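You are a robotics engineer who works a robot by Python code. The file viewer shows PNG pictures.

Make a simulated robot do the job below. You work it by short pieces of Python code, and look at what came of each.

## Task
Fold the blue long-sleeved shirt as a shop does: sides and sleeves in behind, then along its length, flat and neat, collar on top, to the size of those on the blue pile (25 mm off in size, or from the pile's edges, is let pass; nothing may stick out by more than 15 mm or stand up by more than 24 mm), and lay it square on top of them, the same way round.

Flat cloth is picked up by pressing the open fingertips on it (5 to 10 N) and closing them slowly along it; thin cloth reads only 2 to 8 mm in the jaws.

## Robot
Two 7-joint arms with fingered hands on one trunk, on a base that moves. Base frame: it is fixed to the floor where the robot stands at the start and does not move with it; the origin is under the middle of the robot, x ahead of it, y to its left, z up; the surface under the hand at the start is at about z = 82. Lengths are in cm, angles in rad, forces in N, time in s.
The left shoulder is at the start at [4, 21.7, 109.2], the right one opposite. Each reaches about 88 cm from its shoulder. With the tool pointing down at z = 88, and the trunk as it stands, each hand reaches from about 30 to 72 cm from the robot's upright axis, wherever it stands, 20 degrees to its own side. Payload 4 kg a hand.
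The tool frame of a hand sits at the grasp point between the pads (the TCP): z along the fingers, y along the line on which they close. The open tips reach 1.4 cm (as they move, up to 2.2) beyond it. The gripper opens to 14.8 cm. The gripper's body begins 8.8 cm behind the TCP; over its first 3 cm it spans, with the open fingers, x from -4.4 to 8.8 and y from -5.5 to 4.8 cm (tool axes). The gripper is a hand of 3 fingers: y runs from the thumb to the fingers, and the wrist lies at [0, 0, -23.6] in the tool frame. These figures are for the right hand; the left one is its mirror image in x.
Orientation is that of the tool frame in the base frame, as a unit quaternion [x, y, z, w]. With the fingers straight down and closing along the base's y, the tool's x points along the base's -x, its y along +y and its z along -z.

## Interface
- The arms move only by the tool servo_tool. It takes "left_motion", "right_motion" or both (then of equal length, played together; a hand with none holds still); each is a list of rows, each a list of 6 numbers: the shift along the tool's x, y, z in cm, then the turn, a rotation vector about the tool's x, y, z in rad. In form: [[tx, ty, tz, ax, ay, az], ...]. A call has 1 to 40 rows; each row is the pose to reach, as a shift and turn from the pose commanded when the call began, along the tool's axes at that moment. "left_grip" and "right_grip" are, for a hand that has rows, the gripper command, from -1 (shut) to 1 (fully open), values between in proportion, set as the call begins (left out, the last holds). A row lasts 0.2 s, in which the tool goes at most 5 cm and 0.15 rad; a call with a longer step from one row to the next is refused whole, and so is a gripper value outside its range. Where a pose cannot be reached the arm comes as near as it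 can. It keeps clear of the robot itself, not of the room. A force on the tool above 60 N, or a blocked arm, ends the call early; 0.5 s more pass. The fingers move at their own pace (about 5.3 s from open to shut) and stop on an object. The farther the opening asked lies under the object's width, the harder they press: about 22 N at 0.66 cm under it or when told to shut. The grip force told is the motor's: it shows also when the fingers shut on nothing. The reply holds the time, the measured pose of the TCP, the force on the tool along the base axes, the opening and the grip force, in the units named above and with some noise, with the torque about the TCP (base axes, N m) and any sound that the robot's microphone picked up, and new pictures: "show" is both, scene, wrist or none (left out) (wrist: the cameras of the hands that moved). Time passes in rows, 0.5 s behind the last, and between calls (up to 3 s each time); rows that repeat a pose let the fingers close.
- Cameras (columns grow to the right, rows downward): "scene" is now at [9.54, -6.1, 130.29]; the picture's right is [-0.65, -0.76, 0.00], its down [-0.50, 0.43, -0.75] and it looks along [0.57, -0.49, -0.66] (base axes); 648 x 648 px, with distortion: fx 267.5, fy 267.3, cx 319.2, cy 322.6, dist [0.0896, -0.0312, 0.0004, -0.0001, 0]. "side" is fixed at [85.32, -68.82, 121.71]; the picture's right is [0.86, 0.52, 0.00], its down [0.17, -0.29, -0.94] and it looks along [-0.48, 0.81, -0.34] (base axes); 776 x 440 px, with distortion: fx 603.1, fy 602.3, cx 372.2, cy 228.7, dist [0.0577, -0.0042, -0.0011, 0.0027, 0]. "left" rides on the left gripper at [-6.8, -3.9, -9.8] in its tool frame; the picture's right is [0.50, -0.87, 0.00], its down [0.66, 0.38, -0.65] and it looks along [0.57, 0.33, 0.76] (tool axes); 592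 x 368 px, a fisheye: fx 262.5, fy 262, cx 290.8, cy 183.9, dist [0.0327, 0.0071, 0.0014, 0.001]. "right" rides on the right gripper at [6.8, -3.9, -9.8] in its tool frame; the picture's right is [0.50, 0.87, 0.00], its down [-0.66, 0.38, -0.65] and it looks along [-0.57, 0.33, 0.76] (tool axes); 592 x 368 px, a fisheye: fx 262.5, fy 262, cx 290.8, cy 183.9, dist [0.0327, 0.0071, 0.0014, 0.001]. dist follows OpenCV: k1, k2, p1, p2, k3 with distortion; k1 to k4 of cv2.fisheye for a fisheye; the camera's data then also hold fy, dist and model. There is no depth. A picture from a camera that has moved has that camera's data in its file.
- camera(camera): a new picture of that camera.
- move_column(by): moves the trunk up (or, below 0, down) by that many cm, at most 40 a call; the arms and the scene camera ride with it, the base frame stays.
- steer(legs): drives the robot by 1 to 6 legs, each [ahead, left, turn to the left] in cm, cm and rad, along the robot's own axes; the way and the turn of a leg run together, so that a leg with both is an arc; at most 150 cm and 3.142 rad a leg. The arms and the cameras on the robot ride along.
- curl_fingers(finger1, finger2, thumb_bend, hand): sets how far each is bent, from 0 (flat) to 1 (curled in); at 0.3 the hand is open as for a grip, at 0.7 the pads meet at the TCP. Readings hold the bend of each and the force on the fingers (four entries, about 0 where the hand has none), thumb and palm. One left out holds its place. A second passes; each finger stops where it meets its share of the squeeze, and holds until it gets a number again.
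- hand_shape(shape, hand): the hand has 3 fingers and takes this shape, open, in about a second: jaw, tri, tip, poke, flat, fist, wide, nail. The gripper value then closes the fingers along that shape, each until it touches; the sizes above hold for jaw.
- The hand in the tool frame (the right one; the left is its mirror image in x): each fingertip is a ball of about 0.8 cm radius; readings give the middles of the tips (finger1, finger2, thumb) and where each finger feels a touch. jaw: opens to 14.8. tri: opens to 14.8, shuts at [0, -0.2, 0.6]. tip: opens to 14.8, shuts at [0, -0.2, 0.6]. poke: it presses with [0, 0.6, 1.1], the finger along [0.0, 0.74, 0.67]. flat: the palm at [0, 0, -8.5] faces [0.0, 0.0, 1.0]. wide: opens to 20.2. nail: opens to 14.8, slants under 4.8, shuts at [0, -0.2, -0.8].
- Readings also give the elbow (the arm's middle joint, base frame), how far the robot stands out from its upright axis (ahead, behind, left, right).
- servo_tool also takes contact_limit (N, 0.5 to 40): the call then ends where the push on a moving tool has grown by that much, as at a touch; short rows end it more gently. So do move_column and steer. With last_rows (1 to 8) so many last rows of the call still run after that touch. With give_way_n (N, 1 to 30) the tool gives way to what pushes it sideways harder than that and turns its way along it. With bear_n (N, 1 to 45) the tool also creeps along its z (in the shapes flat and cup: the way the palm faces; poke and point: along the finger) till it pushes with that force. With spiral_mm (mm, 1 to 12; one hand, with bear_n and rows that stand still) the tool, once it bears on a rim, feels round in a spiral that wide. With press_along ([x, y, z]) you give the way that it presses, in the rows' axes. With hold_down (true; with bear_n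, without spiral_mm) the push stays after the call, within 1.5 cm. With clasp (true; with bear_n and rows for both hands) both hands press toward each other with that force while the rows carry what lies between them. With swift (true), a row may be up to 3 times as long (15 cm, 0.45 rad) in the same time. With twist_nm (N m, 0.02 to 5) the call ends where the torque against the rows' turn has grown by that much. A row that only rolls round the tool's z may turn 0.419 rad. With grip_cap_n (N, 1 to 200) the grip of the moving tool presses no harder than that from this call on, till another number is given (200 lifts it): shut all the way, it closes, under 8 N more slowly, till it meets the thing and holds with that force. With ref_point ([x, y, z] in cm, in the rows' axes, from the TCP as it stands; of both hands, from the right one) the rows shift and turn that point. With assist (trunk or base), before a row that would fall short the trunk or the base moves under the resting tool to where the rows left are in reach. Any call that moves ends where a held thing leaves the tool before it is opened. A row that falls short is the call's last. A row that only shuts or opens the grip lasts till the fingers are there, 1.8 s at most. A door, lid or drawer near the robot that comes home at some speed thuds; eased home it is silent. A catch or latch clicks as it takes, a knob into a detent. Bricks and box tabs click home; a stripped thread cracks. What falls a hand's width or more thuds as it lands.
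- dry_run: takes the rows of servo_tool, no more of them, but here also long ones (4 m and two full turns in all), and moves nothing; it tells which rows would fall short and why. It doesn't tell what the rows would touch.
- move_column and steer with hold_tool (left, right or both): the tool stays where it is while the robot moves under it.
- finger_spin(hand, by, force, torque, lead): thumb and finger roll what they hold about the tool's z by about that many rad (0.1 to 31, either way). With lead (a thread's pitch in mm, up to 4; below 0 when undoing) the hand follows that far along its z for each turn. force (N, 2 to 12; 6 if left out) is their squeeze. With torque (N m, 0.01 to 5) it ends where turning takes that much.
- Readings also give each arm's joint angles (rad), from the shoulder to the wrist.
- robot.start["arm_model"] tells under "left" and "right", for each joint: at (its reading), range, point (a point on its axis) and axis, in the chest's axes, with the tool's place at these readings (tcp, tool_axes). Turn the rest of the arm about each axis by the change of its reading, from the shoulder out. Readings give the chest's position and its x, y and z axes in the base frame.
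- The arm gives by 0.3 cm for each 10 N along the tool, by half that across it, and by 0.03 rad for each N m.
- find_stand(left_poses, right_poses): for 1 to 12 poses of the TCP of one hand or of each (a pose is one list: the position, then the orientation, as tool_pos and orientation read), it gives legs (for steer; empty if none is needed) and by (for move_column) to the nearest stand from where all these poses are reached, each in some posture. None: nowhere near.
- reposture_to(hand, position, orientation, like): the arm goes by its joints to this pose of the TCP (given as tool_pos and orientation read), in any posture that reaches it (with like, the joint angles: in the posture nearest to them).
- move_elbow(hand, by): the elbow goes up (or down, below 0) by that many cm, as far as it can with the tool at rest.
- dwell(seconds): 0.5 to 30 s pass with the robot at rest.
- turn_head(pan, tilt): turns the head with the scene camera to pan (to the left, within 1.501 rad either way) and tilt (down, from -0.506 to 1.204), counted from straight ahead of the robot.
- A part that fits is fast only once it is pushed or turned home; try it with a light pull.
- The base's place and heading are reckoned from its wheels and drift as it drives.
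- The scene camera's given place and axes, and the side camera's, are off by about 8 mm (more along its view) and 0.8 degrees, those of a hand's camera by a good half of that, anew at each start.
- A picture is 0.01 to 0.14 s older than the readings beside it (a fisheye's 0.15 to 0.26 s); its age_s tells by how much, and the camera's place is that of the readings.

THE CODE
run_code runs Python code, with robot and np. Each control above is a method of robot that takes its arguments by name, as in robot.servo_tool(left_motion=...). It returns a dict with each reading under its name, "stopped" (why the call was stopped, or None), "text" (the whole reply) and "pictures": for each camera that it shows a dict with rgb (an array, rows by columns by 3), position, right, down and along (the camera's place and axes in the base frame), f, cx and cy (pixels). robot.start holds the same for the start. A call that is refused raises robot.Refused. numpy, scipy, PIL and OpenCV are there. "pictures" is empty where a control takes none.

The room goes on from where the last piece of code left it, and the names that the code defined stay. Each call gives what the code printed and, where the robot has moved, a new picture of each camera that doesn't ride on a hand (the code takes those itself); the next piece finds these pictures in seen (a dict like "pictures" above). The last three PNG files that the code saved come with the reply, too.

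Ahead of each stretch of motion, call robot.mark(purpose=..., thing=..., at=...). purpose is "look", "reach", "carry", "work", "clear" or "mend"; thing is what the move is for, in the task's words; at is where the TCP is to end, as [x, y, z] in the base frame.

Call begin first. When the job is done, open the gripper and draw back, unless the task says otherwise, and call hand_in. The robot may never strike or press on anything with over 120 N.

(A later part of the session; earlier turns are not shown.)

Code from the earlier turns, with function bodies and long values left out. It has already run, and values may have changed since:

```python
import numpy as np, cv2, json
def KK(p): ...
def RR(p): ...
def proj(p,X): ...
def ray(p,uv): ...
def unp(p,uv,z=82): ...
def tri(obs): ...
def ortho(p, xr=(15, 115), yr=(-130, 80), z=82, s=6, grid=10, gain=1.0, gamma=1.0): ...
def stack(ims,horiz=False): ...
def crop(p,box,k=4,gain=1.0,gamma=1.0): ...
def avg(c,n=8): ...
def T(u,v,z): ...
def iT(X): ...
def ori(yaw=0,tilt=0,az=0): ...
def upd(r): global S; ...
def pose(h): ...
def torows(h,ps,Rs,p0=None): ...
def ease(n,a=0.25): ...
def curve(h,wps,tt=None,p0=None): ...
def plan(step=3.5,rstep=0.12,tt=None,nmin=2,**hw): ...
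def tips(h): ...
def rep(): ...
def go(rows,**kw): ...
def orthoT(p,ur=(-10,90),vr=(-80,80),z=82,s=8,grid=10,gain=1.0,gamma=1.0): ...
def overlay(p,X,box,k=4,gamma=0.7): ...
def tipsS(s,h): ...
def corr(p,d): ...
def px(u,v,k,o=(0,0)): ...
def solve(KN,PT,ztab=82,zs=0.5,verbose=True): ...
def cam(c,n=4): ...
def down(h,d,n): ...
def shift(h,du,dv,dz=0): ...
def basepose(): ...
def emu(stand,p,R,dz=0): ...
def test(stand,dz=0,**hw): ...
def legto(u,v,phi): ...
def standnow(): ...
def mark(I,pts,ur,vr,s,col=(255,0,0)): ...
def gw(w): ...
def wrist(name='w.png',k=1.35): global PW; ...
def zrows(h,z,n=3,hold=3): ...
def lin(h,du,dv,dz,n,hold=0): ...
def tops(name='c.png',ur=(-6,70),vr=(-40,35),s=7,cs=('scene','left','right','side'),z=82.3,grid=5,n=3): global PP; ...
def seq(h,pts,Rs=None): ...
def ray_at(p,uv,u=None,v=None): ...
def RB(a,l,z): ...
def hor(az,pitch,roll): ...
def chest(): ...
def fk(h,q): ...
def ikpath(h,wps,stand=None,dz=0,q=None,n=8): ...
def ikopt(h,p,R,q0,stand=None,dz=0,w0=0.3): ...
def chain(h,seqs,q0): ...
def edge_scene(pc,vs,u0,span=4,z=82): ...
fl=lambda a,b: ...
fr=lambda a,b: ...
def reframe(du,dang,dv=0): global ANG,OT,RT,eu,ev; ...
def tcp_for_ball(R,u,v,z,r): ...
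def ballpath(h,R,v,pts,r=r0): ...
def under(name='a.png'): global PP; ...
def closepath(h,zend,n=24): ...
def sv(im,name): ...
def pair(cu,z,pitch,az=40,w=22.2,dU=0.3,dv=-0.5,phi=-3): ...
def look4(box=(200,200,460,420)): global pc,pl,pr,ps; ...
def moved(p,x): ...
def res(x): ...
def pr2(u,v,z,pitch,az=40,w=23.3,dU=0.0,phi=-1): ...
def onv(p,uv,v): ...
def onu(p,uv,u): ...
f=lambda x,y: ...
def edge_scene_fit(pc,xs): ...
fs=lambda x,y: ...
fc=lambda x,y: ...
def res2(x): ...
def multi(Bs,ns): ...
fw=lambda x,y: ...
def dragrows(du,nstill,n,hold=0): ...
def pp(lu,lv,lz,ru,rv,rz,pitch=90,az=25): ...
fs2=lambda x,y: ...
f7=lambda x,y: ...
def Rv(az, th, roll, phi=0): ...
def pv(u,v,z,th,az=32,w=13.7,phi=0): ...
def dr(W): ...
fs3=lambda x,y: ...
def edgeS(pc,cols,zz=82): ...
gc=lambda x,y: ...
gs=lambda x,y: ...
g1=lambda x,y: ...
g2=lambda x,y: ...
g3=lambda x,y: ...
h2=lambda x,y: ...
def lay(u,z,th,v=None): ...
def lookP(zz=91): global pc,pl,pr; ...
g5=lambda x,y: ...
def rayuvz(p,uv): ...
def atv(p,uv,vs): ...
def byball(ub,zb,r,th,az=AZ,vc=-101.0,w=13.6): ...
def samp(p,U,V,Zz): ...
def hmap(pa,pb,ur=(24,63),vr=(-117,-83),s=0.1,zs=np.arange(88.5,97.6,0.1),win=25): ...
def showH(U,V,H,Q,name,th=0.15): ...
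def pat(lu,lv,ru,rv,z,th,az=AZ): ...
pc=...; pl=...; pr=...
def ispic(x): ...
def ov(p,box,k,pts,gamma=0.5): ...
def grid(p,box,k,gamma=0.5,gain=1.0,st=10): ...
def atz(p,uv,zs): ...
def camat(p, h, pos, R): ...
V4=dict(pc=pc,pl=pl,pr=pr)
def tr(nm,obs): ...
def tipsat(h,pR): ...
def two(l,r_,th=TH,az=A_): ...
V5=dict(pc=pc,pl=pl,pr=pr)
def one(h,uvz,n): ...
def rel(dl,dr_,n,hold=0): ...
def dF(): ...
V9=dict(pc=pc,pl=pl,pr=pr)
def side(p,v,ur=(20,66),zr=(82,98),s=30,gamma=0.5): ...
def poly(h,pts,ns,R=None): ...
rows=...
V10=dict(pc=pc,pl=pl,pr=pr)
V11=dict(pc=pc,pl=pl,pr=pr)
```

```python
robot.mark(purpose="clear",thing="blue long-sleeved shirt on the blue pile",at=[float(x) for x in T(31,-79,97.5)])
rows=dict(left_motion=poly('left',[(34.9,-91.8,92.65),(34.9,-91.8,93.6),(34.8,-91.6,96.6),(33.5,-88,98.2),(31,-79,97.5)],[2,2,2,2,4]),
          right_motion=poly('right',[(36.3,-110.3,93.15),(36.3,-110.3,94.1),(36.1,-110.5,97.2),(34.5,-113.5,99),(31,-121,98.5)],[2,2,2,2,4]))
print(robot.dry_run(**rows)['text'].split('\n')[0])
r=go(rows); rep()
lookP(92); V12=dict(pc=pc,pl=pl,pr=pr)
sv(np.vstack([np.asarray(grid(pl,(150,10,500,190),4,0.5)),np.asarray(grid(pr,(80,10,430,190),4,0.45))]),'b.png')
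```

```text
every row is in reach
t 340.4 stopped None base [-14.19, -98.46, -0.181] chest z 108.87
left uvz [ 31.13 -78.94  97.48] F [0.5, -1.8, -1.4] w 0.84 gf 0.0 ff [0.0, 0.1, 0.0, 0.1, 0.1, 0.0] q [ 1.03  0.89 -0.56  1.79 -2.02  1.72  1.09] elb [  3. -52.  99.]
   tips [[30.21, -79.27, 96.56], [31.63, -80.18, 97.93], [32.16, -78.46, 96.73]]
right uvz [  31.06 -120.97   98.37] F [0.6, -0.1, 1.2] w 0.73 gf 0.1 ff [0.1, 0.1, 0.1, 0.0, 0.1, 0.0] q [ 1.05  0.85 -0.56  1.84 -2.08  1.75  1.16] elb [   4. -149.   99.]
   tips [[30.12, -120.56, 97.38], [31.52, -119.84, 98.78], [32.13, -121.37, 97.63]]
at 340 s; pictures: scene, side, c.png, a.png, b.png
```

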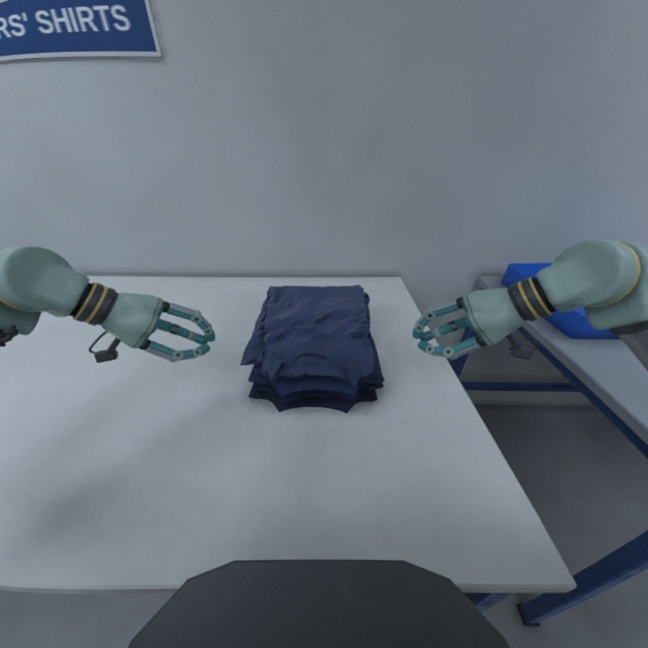

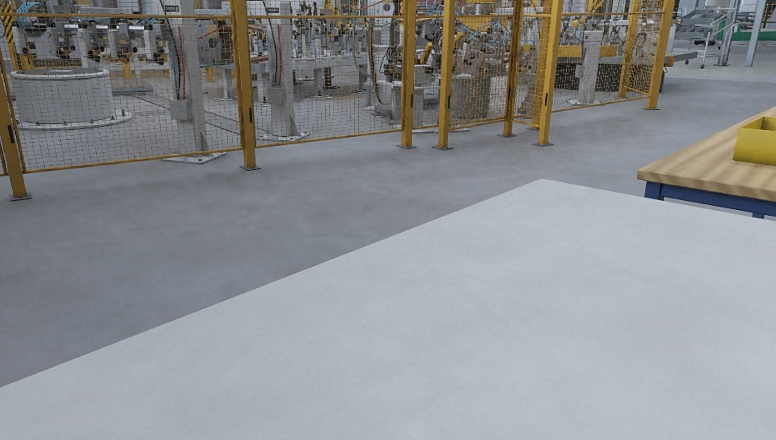

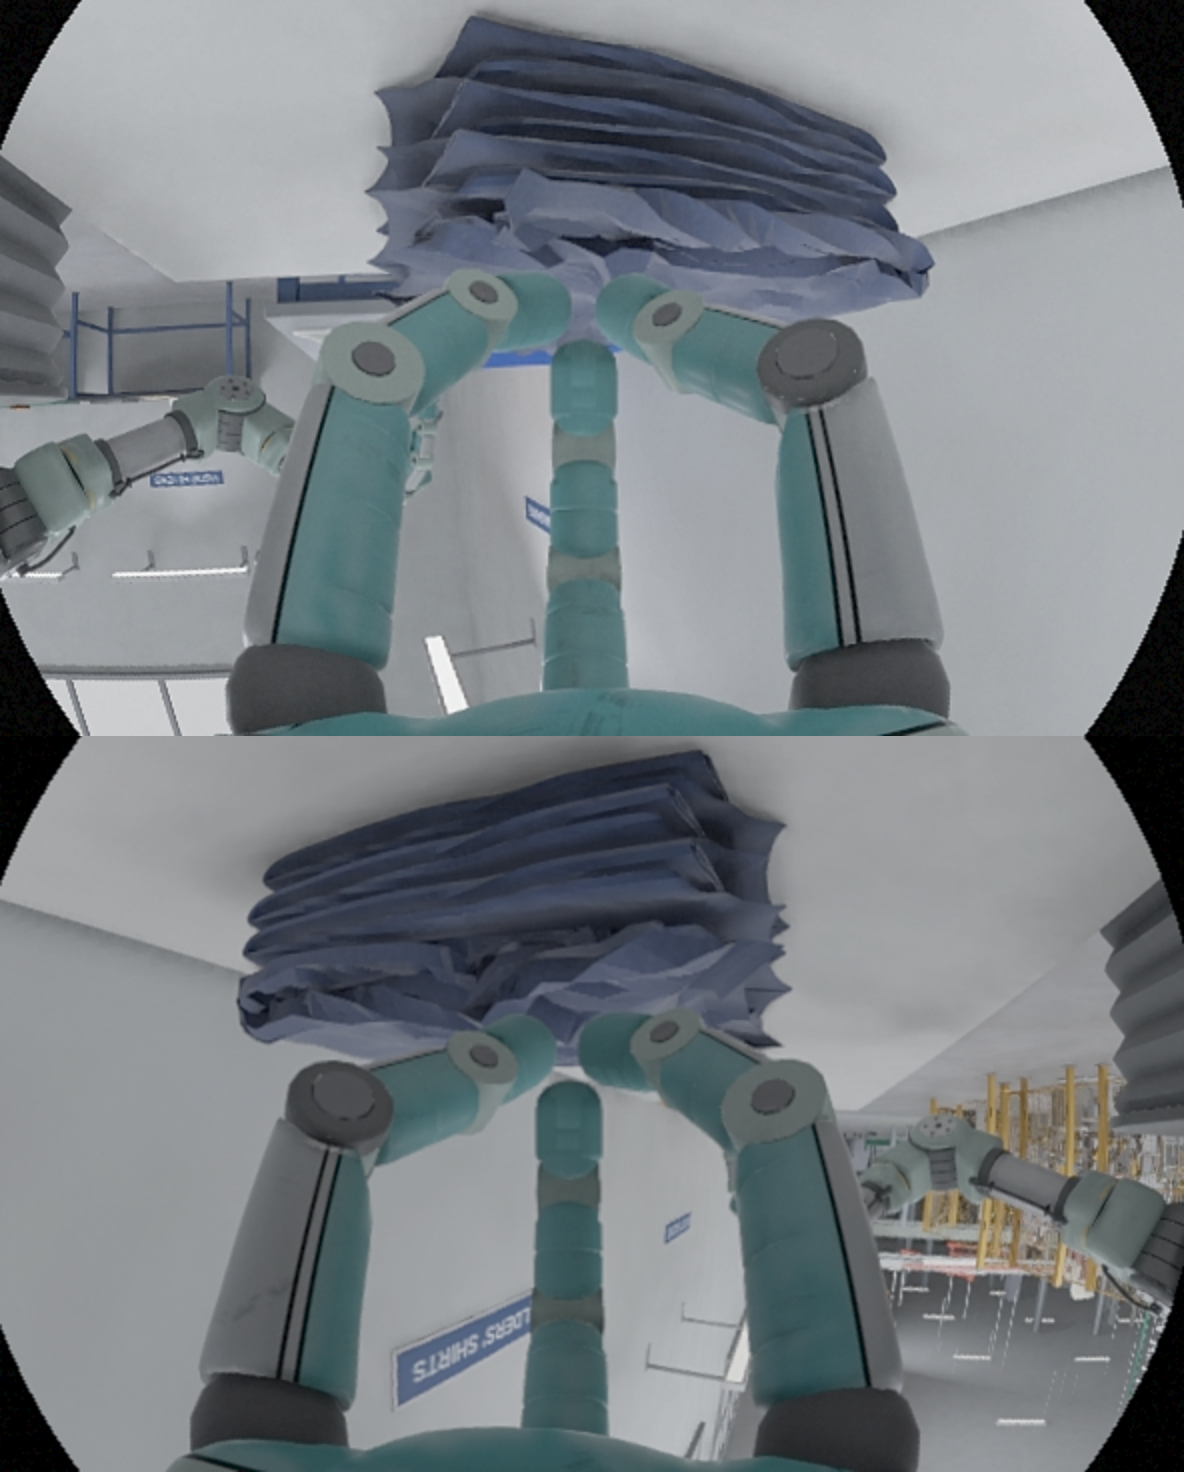

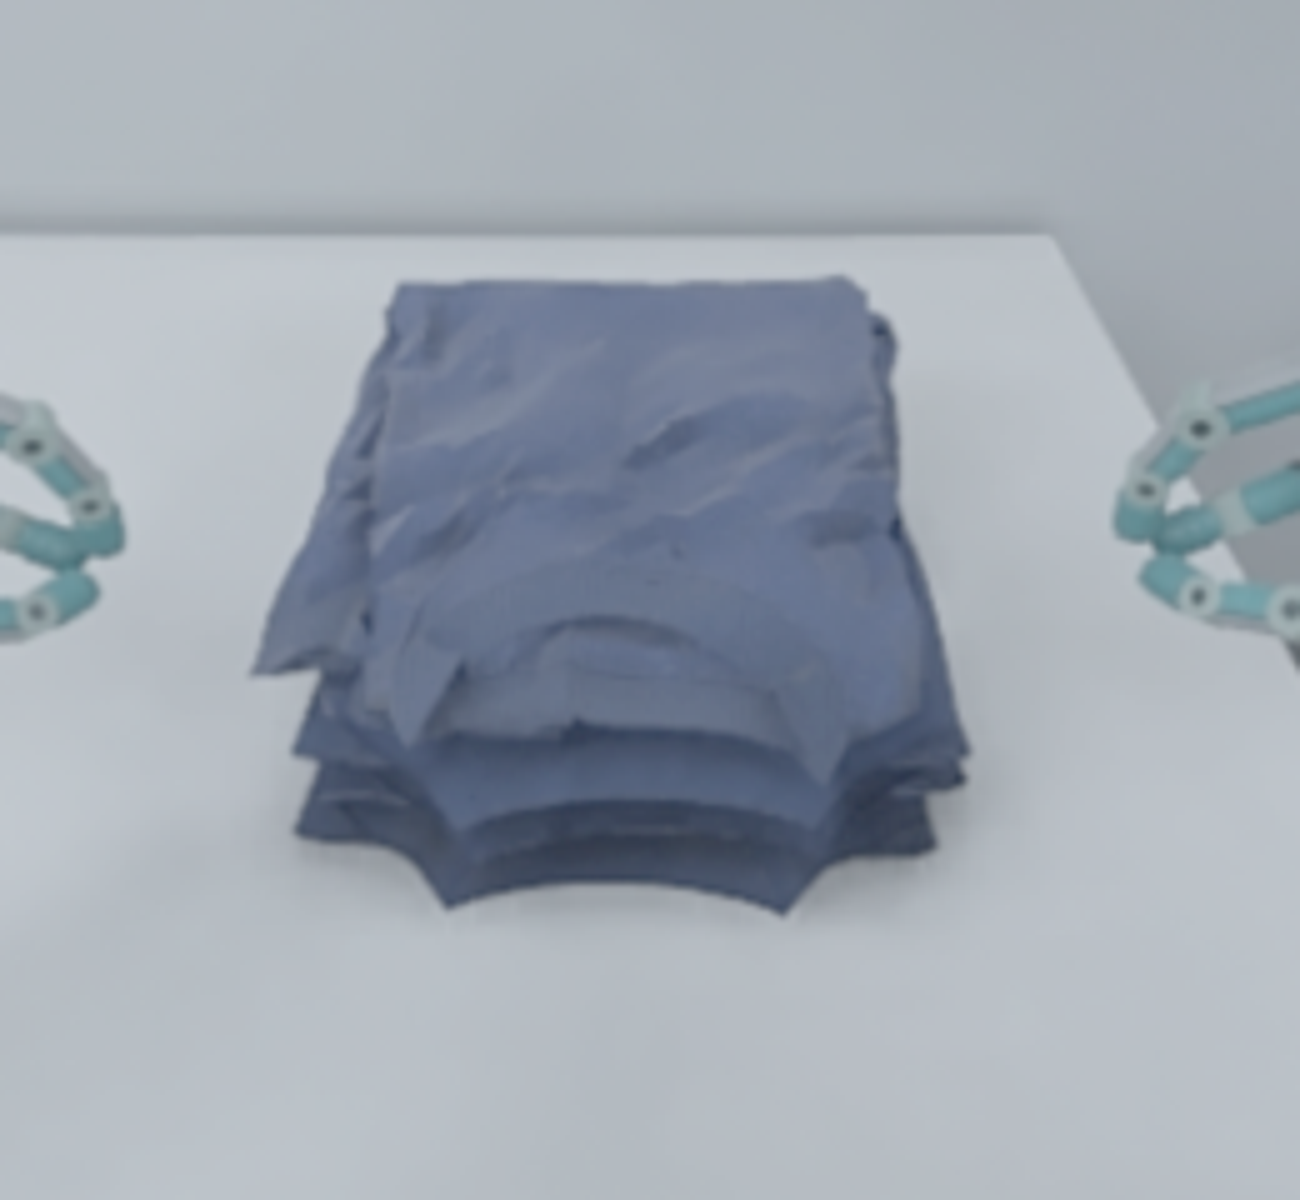

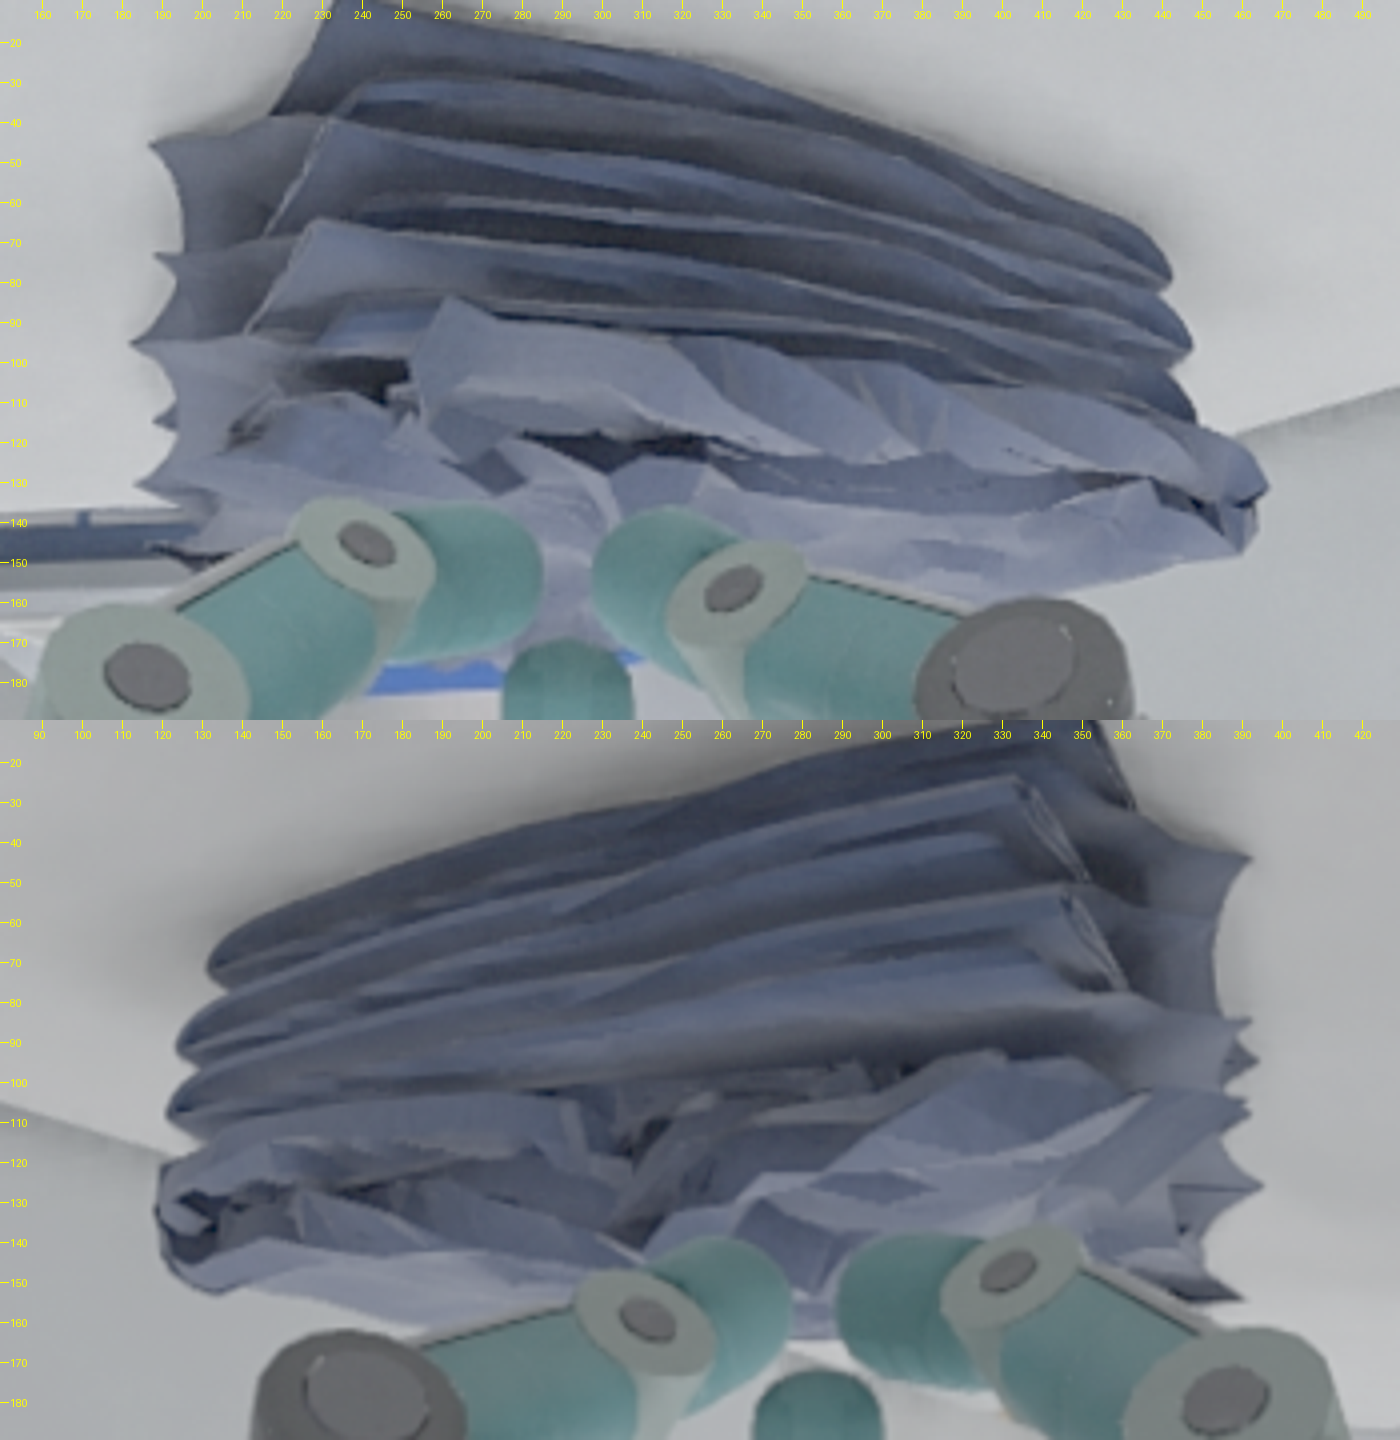

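```python
tr('hem L corner',[(pl,(261.5,84)),(pc,(240.2,364.8))])
tr('hem L corner2',[(pl,(252,100)),(pc,(252.5,362))])
tr('tip L',[(pl,(183,130.5)),(pc,(271.8,380)),(pr,(391,154.5))])
tr('tip R',[(pr,(392.5,107)),(pc,(355,387.5)),(pl,(185,146.5))])
tr('pile top tipR',[(pr,(393,84)),(V10['pr'],(461.5,89))])
print('left far',atv(pl,(466.5,131),[-85.7,-86,-86.3]),atv(pl,(464,141),[-86.3,-86.8]),atv(pl,(460,147.5),[-86.5,-87]))
print('right far',atv(pr,(117.7,133),[-113.5,-114]),atv(pr,(120,144),[-112.4,-113]),atv(pr,(132,153),[-112,-112.5]))
E=[(385,320),(372,365),(350,420),(325,480),(300,550),(270,620),(252,672)]
for x,y in E: print('left edge',atz(pc,(190+x/5,230+y/5),[91,92]))
E=[(893,330),(897,420),(898,500),(912,570),(920,650),(918,705)]
for x,y in E: print('right edge',atz(pc,(190+x/5,230+y/5),[91,92,93]))
U,V,H,Q=hmap(pl,pc); showH(U,V,H,Q,'a.png'); U,V,H,Q=hmap(pr,pc); showH(U,V,H,Q,'b.png')
sv(np.vstack([side(pl,-100,zr=(88,99)),side(pr,-104,zr=(88,99)),side(pr,-110,zr=(88,99))]),'c.png')
```

```text
hem L corner [ 31.67 -84.66  90.43] [[0.6, 0.7], [-0.1, 0.3]]
hem L corner2 [ 31.74 -87.21  90.87] [[2.2, 2.3], [-0.2, 1.3]]
tip L [ 26.33 -92.16  91.83] [[3.4, -0.9], [0.2, -0.5], [2.5, 0.2]]
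tip R [  26.15 -107.89   90.08] [[-0.0, -1.2], [-0.3, -0.8], [-0.8, 0.1]]
pile top tipR [  26.04 -107.6    87.71] [[-0.0, 0.8], [0.1, -1.5]]
left far [[60.4, -85.7, 91.9], [60.9, -86.0, 91.8], [61.5, -86.3, 91.6]] [[60.3, -86.3, 93.2], [61.2, -86.8, 93.0]] [[59.2, -86.5, 94.1], [60.1, -87.0, 94.0]]
right far [[60.5, -113.5, 92.4], [59.6, -114.0, 92.6]] [[61.3, -112.4, 93.8], [60.2, -113.0, 93.9]] [[58.2, -112.0, 95.1], [57.4, -112.5, 95.2]]
left edge [[61.0, -85.5, 91.0], [59.2, -85.9, 92.0]]
left edge [[55.8, -85.6, 91.0], [54.2, -86.0, 92.0]]
left edge [[50.2, -85.4, 91.0], [48.7, -85.8, 92.0]]
left edge [[44.8, -85.2, 91.0], [43.4, -85.6, 92.0]]
left edge [[39.3, -85.1, 91.0], [38.0, -85.5, 92.0]]
left edge [[34.5, -84.9, 91.0], [33.3, -85.3, 92.0]]
left edge [[31.3, -84.9, 91.0], [30.3, -85.3, 92.0]]
right edge [[59.9, -115.5, 91.0], [58.1, -115.1, 92.0], [56.3, -114.8, 93.0]]
right edge [[50.2, -114.3, 91.0], [48.7, -113.9, 92.0], [47.2, -113.6, 93.0]]
right edge [[43.1, -113.3, 91.0], [41.8, -112.9, 92.0], [40.5, -112.6, 93.0]]
right edge [[37.8, -113.1, 91.0], [36.6, -112.8, 92.0], [35.4, -112.5, 93.0]]
right edge [[32.6, -112.6, 91.0], [31.5, -112.3, 92.0], [30.5, -112.0, 93.0]]
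right edge [[29.4, -111.9, 91.0], [28.4, -111.7, 92.0], [27.4, -111.4, 93.0]]
at 340 s; pictures: a.png, b.png, c.png
```

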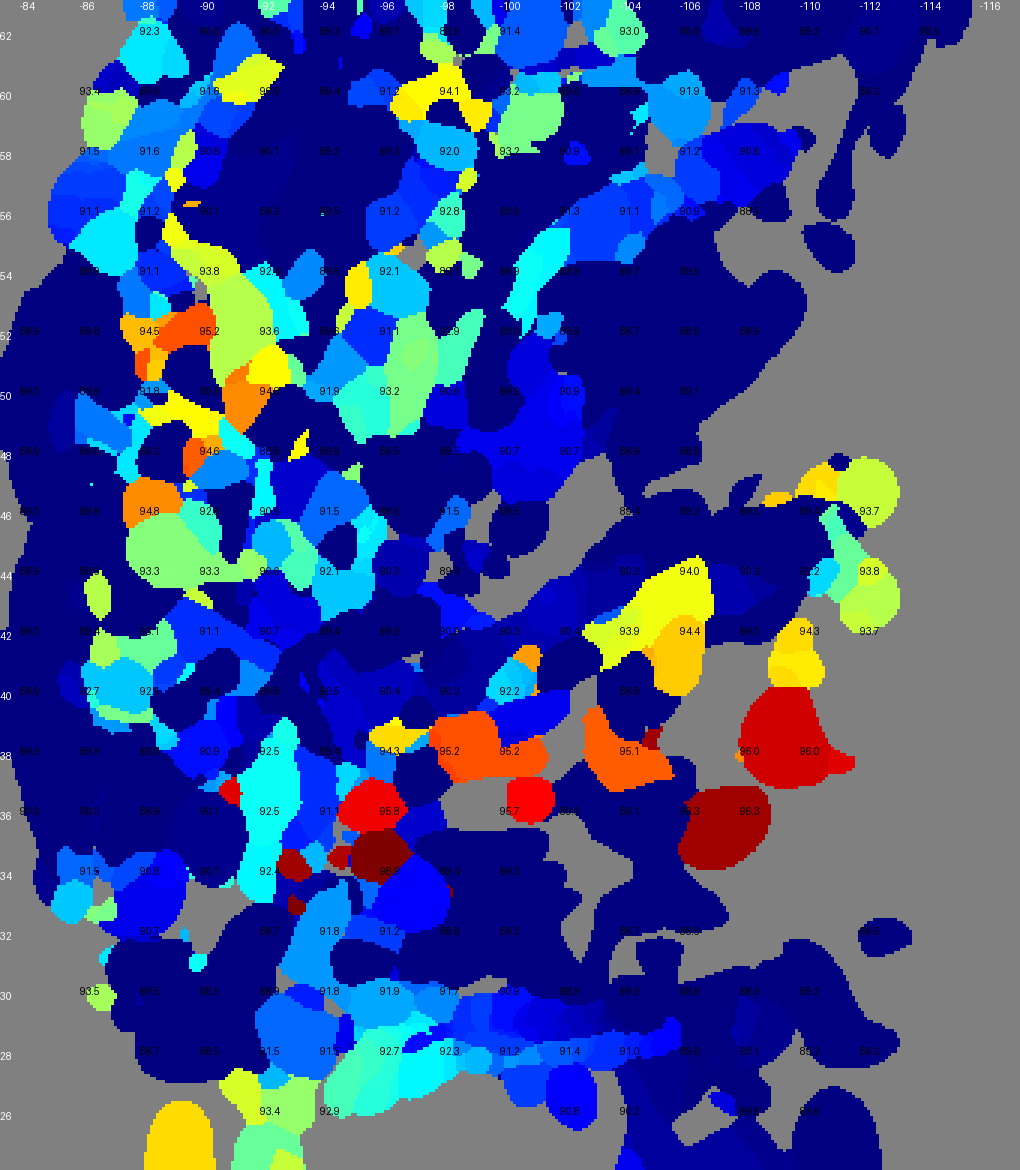

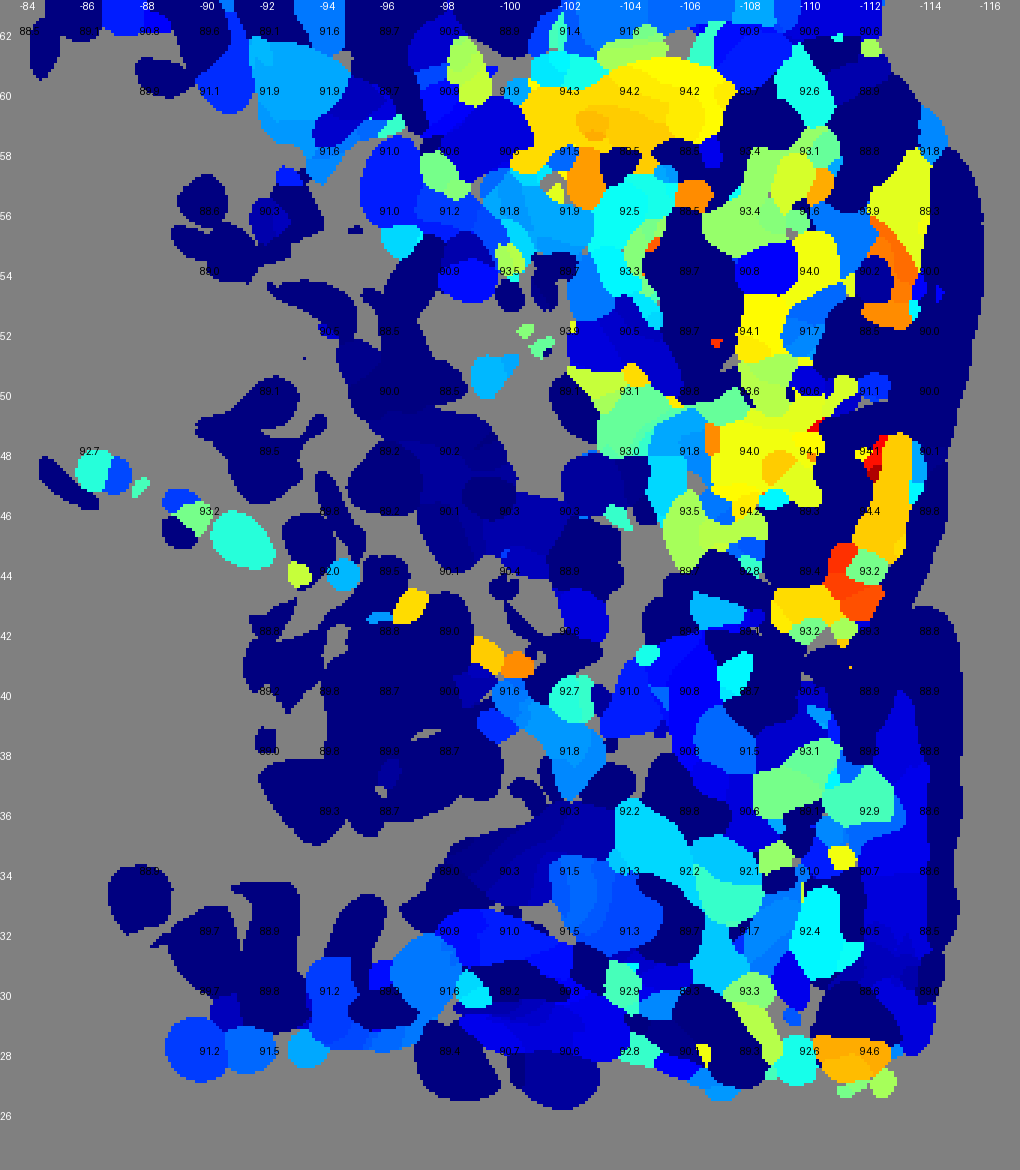

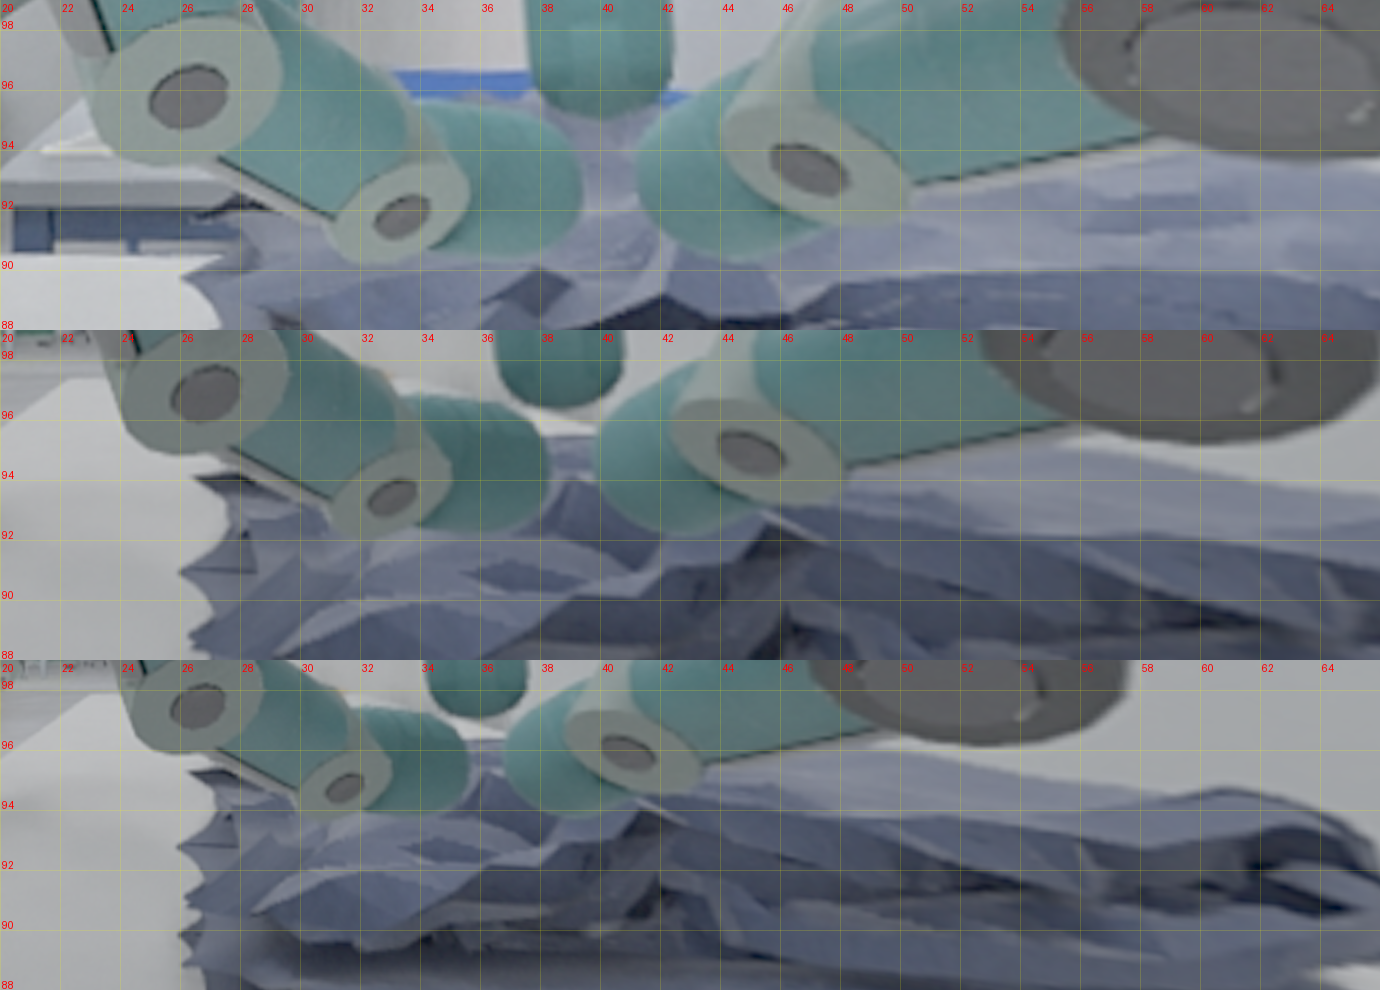

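```python
def tipsw(w,zt=1.3):
    r_=0.8+w/2; return np.array([[-r_*.866,r_*.5,zt],[r_*.866,r_*.5,zt],[0,-r_,zt]])
for th in (62,65,68):
    R=Rv(-40,th,120,-15); t=iT(T(0,0,0)+R.apply(tipsw(8))); print(th,t.round(2).tolist())
RL=Rv(-40,65,120,-15)
def byf1(u,v,z,R=RL,loc_=None):
    l=tipsw(8)[0] if loc_ is None else loc_
    return (T(u,v,z)-R.apply(l),R)
A1=byf1(33.2,-81.3,93.0); A2=byf1(33.2,-82.2,90.6); A3=byf1(33.2,-87.2,91.4)
print(iT(A2[0]).round(1),iT(A3[0]).round(1),'cam',iT(camat(pl,'left',*A2)['position']).round(1))
print(robot.dry_run(left_motion=torows('left',[A1[0],A2[0],A3[0]],[RL]*3))['text'].split('\n')[0])
robot.mark(purpose="mend",thing="blue long-sleeved shirt (push the left hem corner in)",at=[float(x) for x in A3[0]])
rows=plan(0.9,left=[A1,A2]); print(len(rows['left_motion']))
r=go(rows,left_grip=gw(8)); rep()
pl=cam('left',6); pc=cam('scene',8); V13=dict(pl=pl,pc=pc)
sv(grid(pl,(0,0,592,368),2,0.55,st=50),'a.png'); sv(crop(pc,(160,260,420,430),5,1.0,0.5),'b.png')
sv(np.vstack([side(pl,-86,zr=(86,98)),side(pl,-100,zr=(88,99))]),'c.png')
```

```text
62 [[-3.86, 0.17, -3.13], [0.25, -4.23, 2.61], [4.32, 1.27, -2.11]]
65 [[-4.01, 0.21, -2.93], [0.38, -4.26, 2.53], [4.21, 1.3, -2.31]]
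68 [[-4.15, 0.25, -2.72], [0.5, -4.3, 2.45], [4.08, 1.34, -2.5]]
[ 37.2 -82.4  93.5] [ 37.2 -87.4  94.3] cam [ 35.3 -70.   94.9]
every row is in reach
17
t 344.3 stopped None base [-14.18, -98.46, -0.181] chest z 108.87
left uvz [ 37.25 -82.47  93.51] F [0.8, -1.1, -1.1] w 7.94 gf 0.0 ff [0.1, 0.0, 0.0, 0.1, 0.0, 0.1] q [ 1.18  0.69 -0.76  1.35 -1.96  1.78  0.61] elb [  9. -58. 100.]
   tips [[33.04, -81.69, 91.07], [37.5, -86.25, 96.41], [41.32, -80.64, 91.57]]
right uvz [  31.09 -121.     98.44] F [0.7, -0.3, 1.0] w 0.73 gf 0.1 ff [0.0, 0.0, 0.1, 0.0, 0.1, 0.1] q [ 1.06  0.85 -0.56  1.84 -2.08  1.75  1.16] elb [   4. -149.   99.]
   tips [[30.16, -120.58, 97.45], [31.55, -119.87, 98.85], [32.16, -121.39, 97.7]]
at 344 s; pictures: scene, side, a.png, b.png, c.png
```

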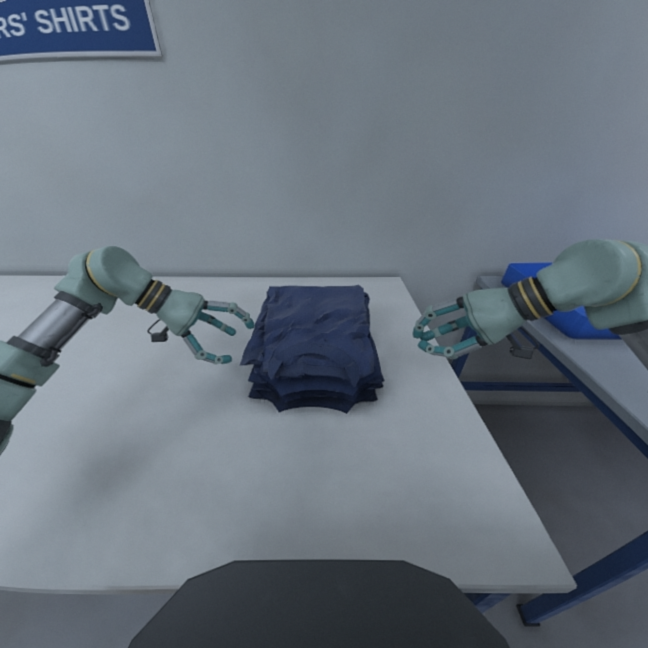

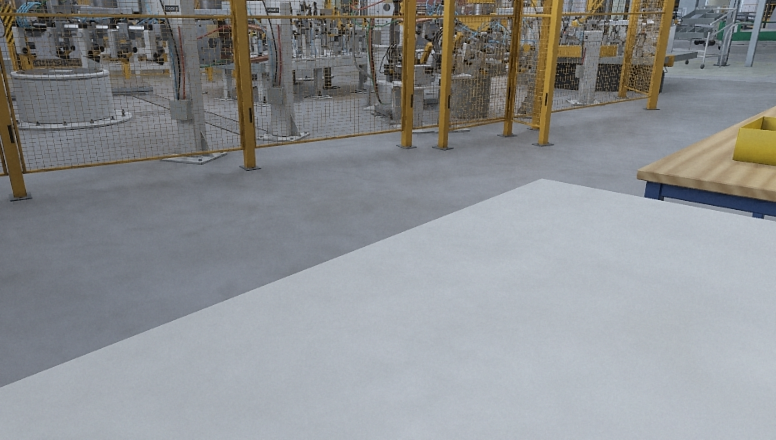

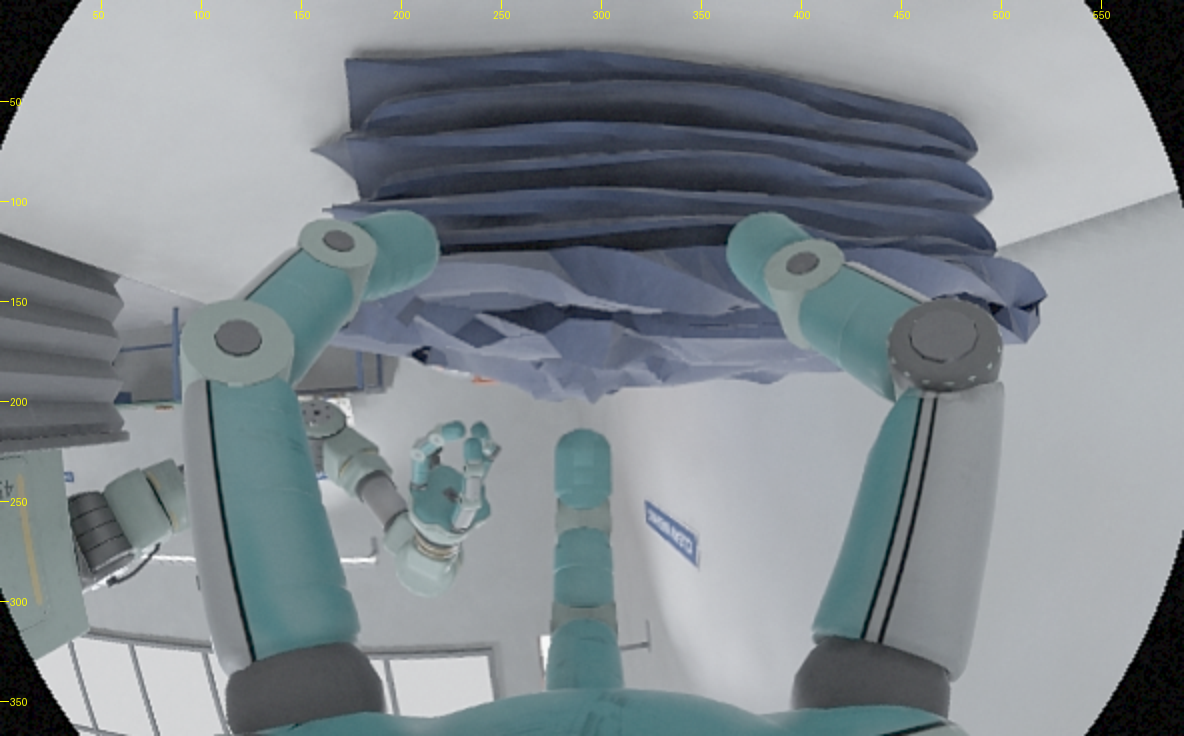

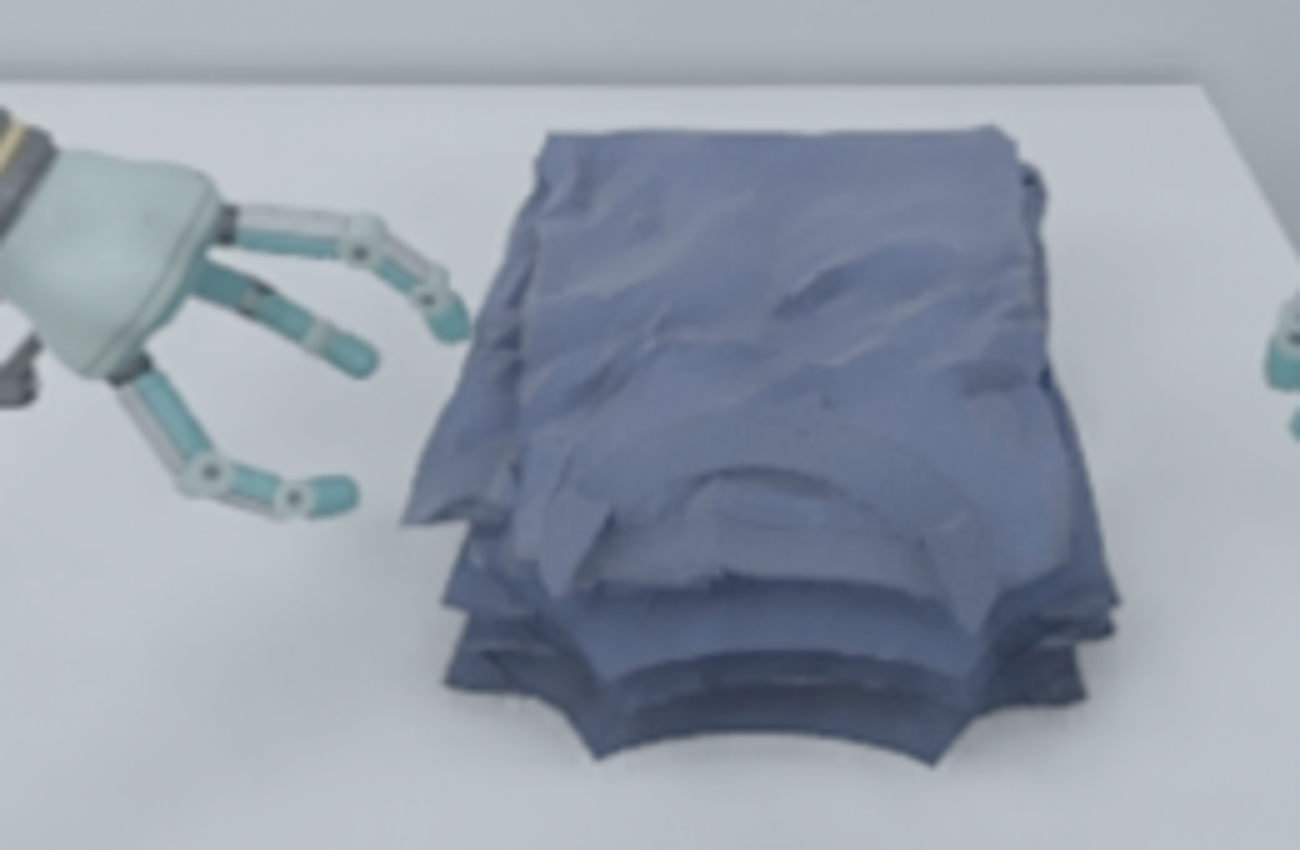

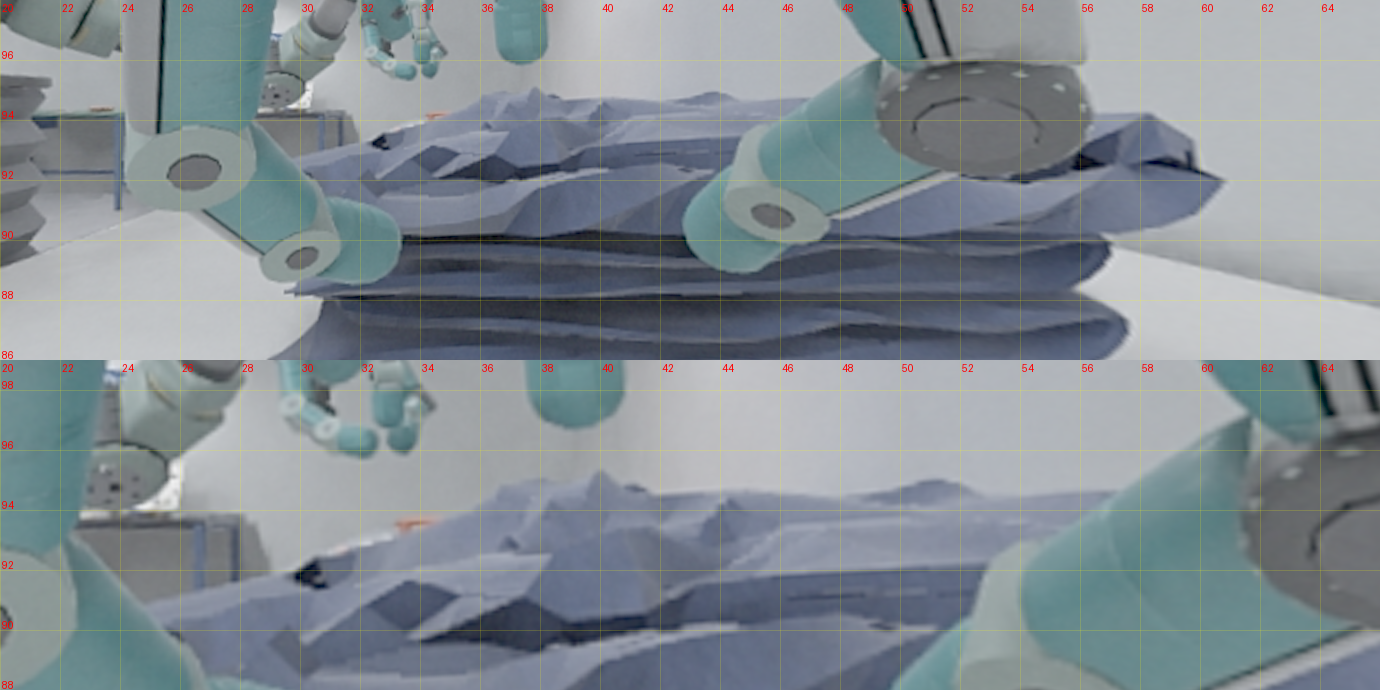

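```python
off=iT(pose('left')[0])-iT(tips('left')[0]); print(off)
def f1(pts): return [tuple(np.array(p)+off) for p in pts]
r=go(dict(left_motion=poly('left',f1([(33.1,-83.0,90.45),(33.1,-84.0,90.5),(33.1,-84.9,90.98),(33.1,-85.6,91.4),(33.1,-87.2,91.45)]),[2,1,2,2,4])),contact_limit=4); rep()
pl=cam('left',6); pc=cam('scene',8); V14=dict(pl=pl,pc=pc)
sv(grid(pl,(0,0,592,368),2,0.55,st=50),'a.png'); sv(crop(pc,(160,260,420,430),5,1.0,0.5),'b.png')
```

```text
[ 4.20372387 -0.78132325  2.44483939]
t 347.5 stopped None base [-14.18, -98.46, -0.181] chest z 108.87
left uvz [ 37.26 -87.96  93.89] F [0.5, -1.9, -1.4] w 7.94 gf 0.1 ff [0.0, 0.0, 0.0, 0.1, 0.0, 0.0] q [ 1.17  0.6  -0.74  1.41 -2.03  1.76  0.74] elb [ 10. -61.  99.]
   tips [[33.06, -87.19, 91.44], [37.51, -91.74, 96.79], [41.34, -86.12, 91.95]]
right uvz [  31.09 -121.01   98.43] F [0.6, -0.2, 1.0] w 0.73 gf 0.1 ff [0.1, 0.0, 0.0, 0.1, 0.0, 0.0] q [ 1.06  0.85 -0.56  1.84 -2.08  1.75  1.16] elb [   4. -149.   99.]
   tips [[30.16, -120.59, 97.44], [31.55, -119.88, 98.84], [32.16, -121.4, 97.69]]
at 348 s; pictures: scene, side, a.png, b.png
```

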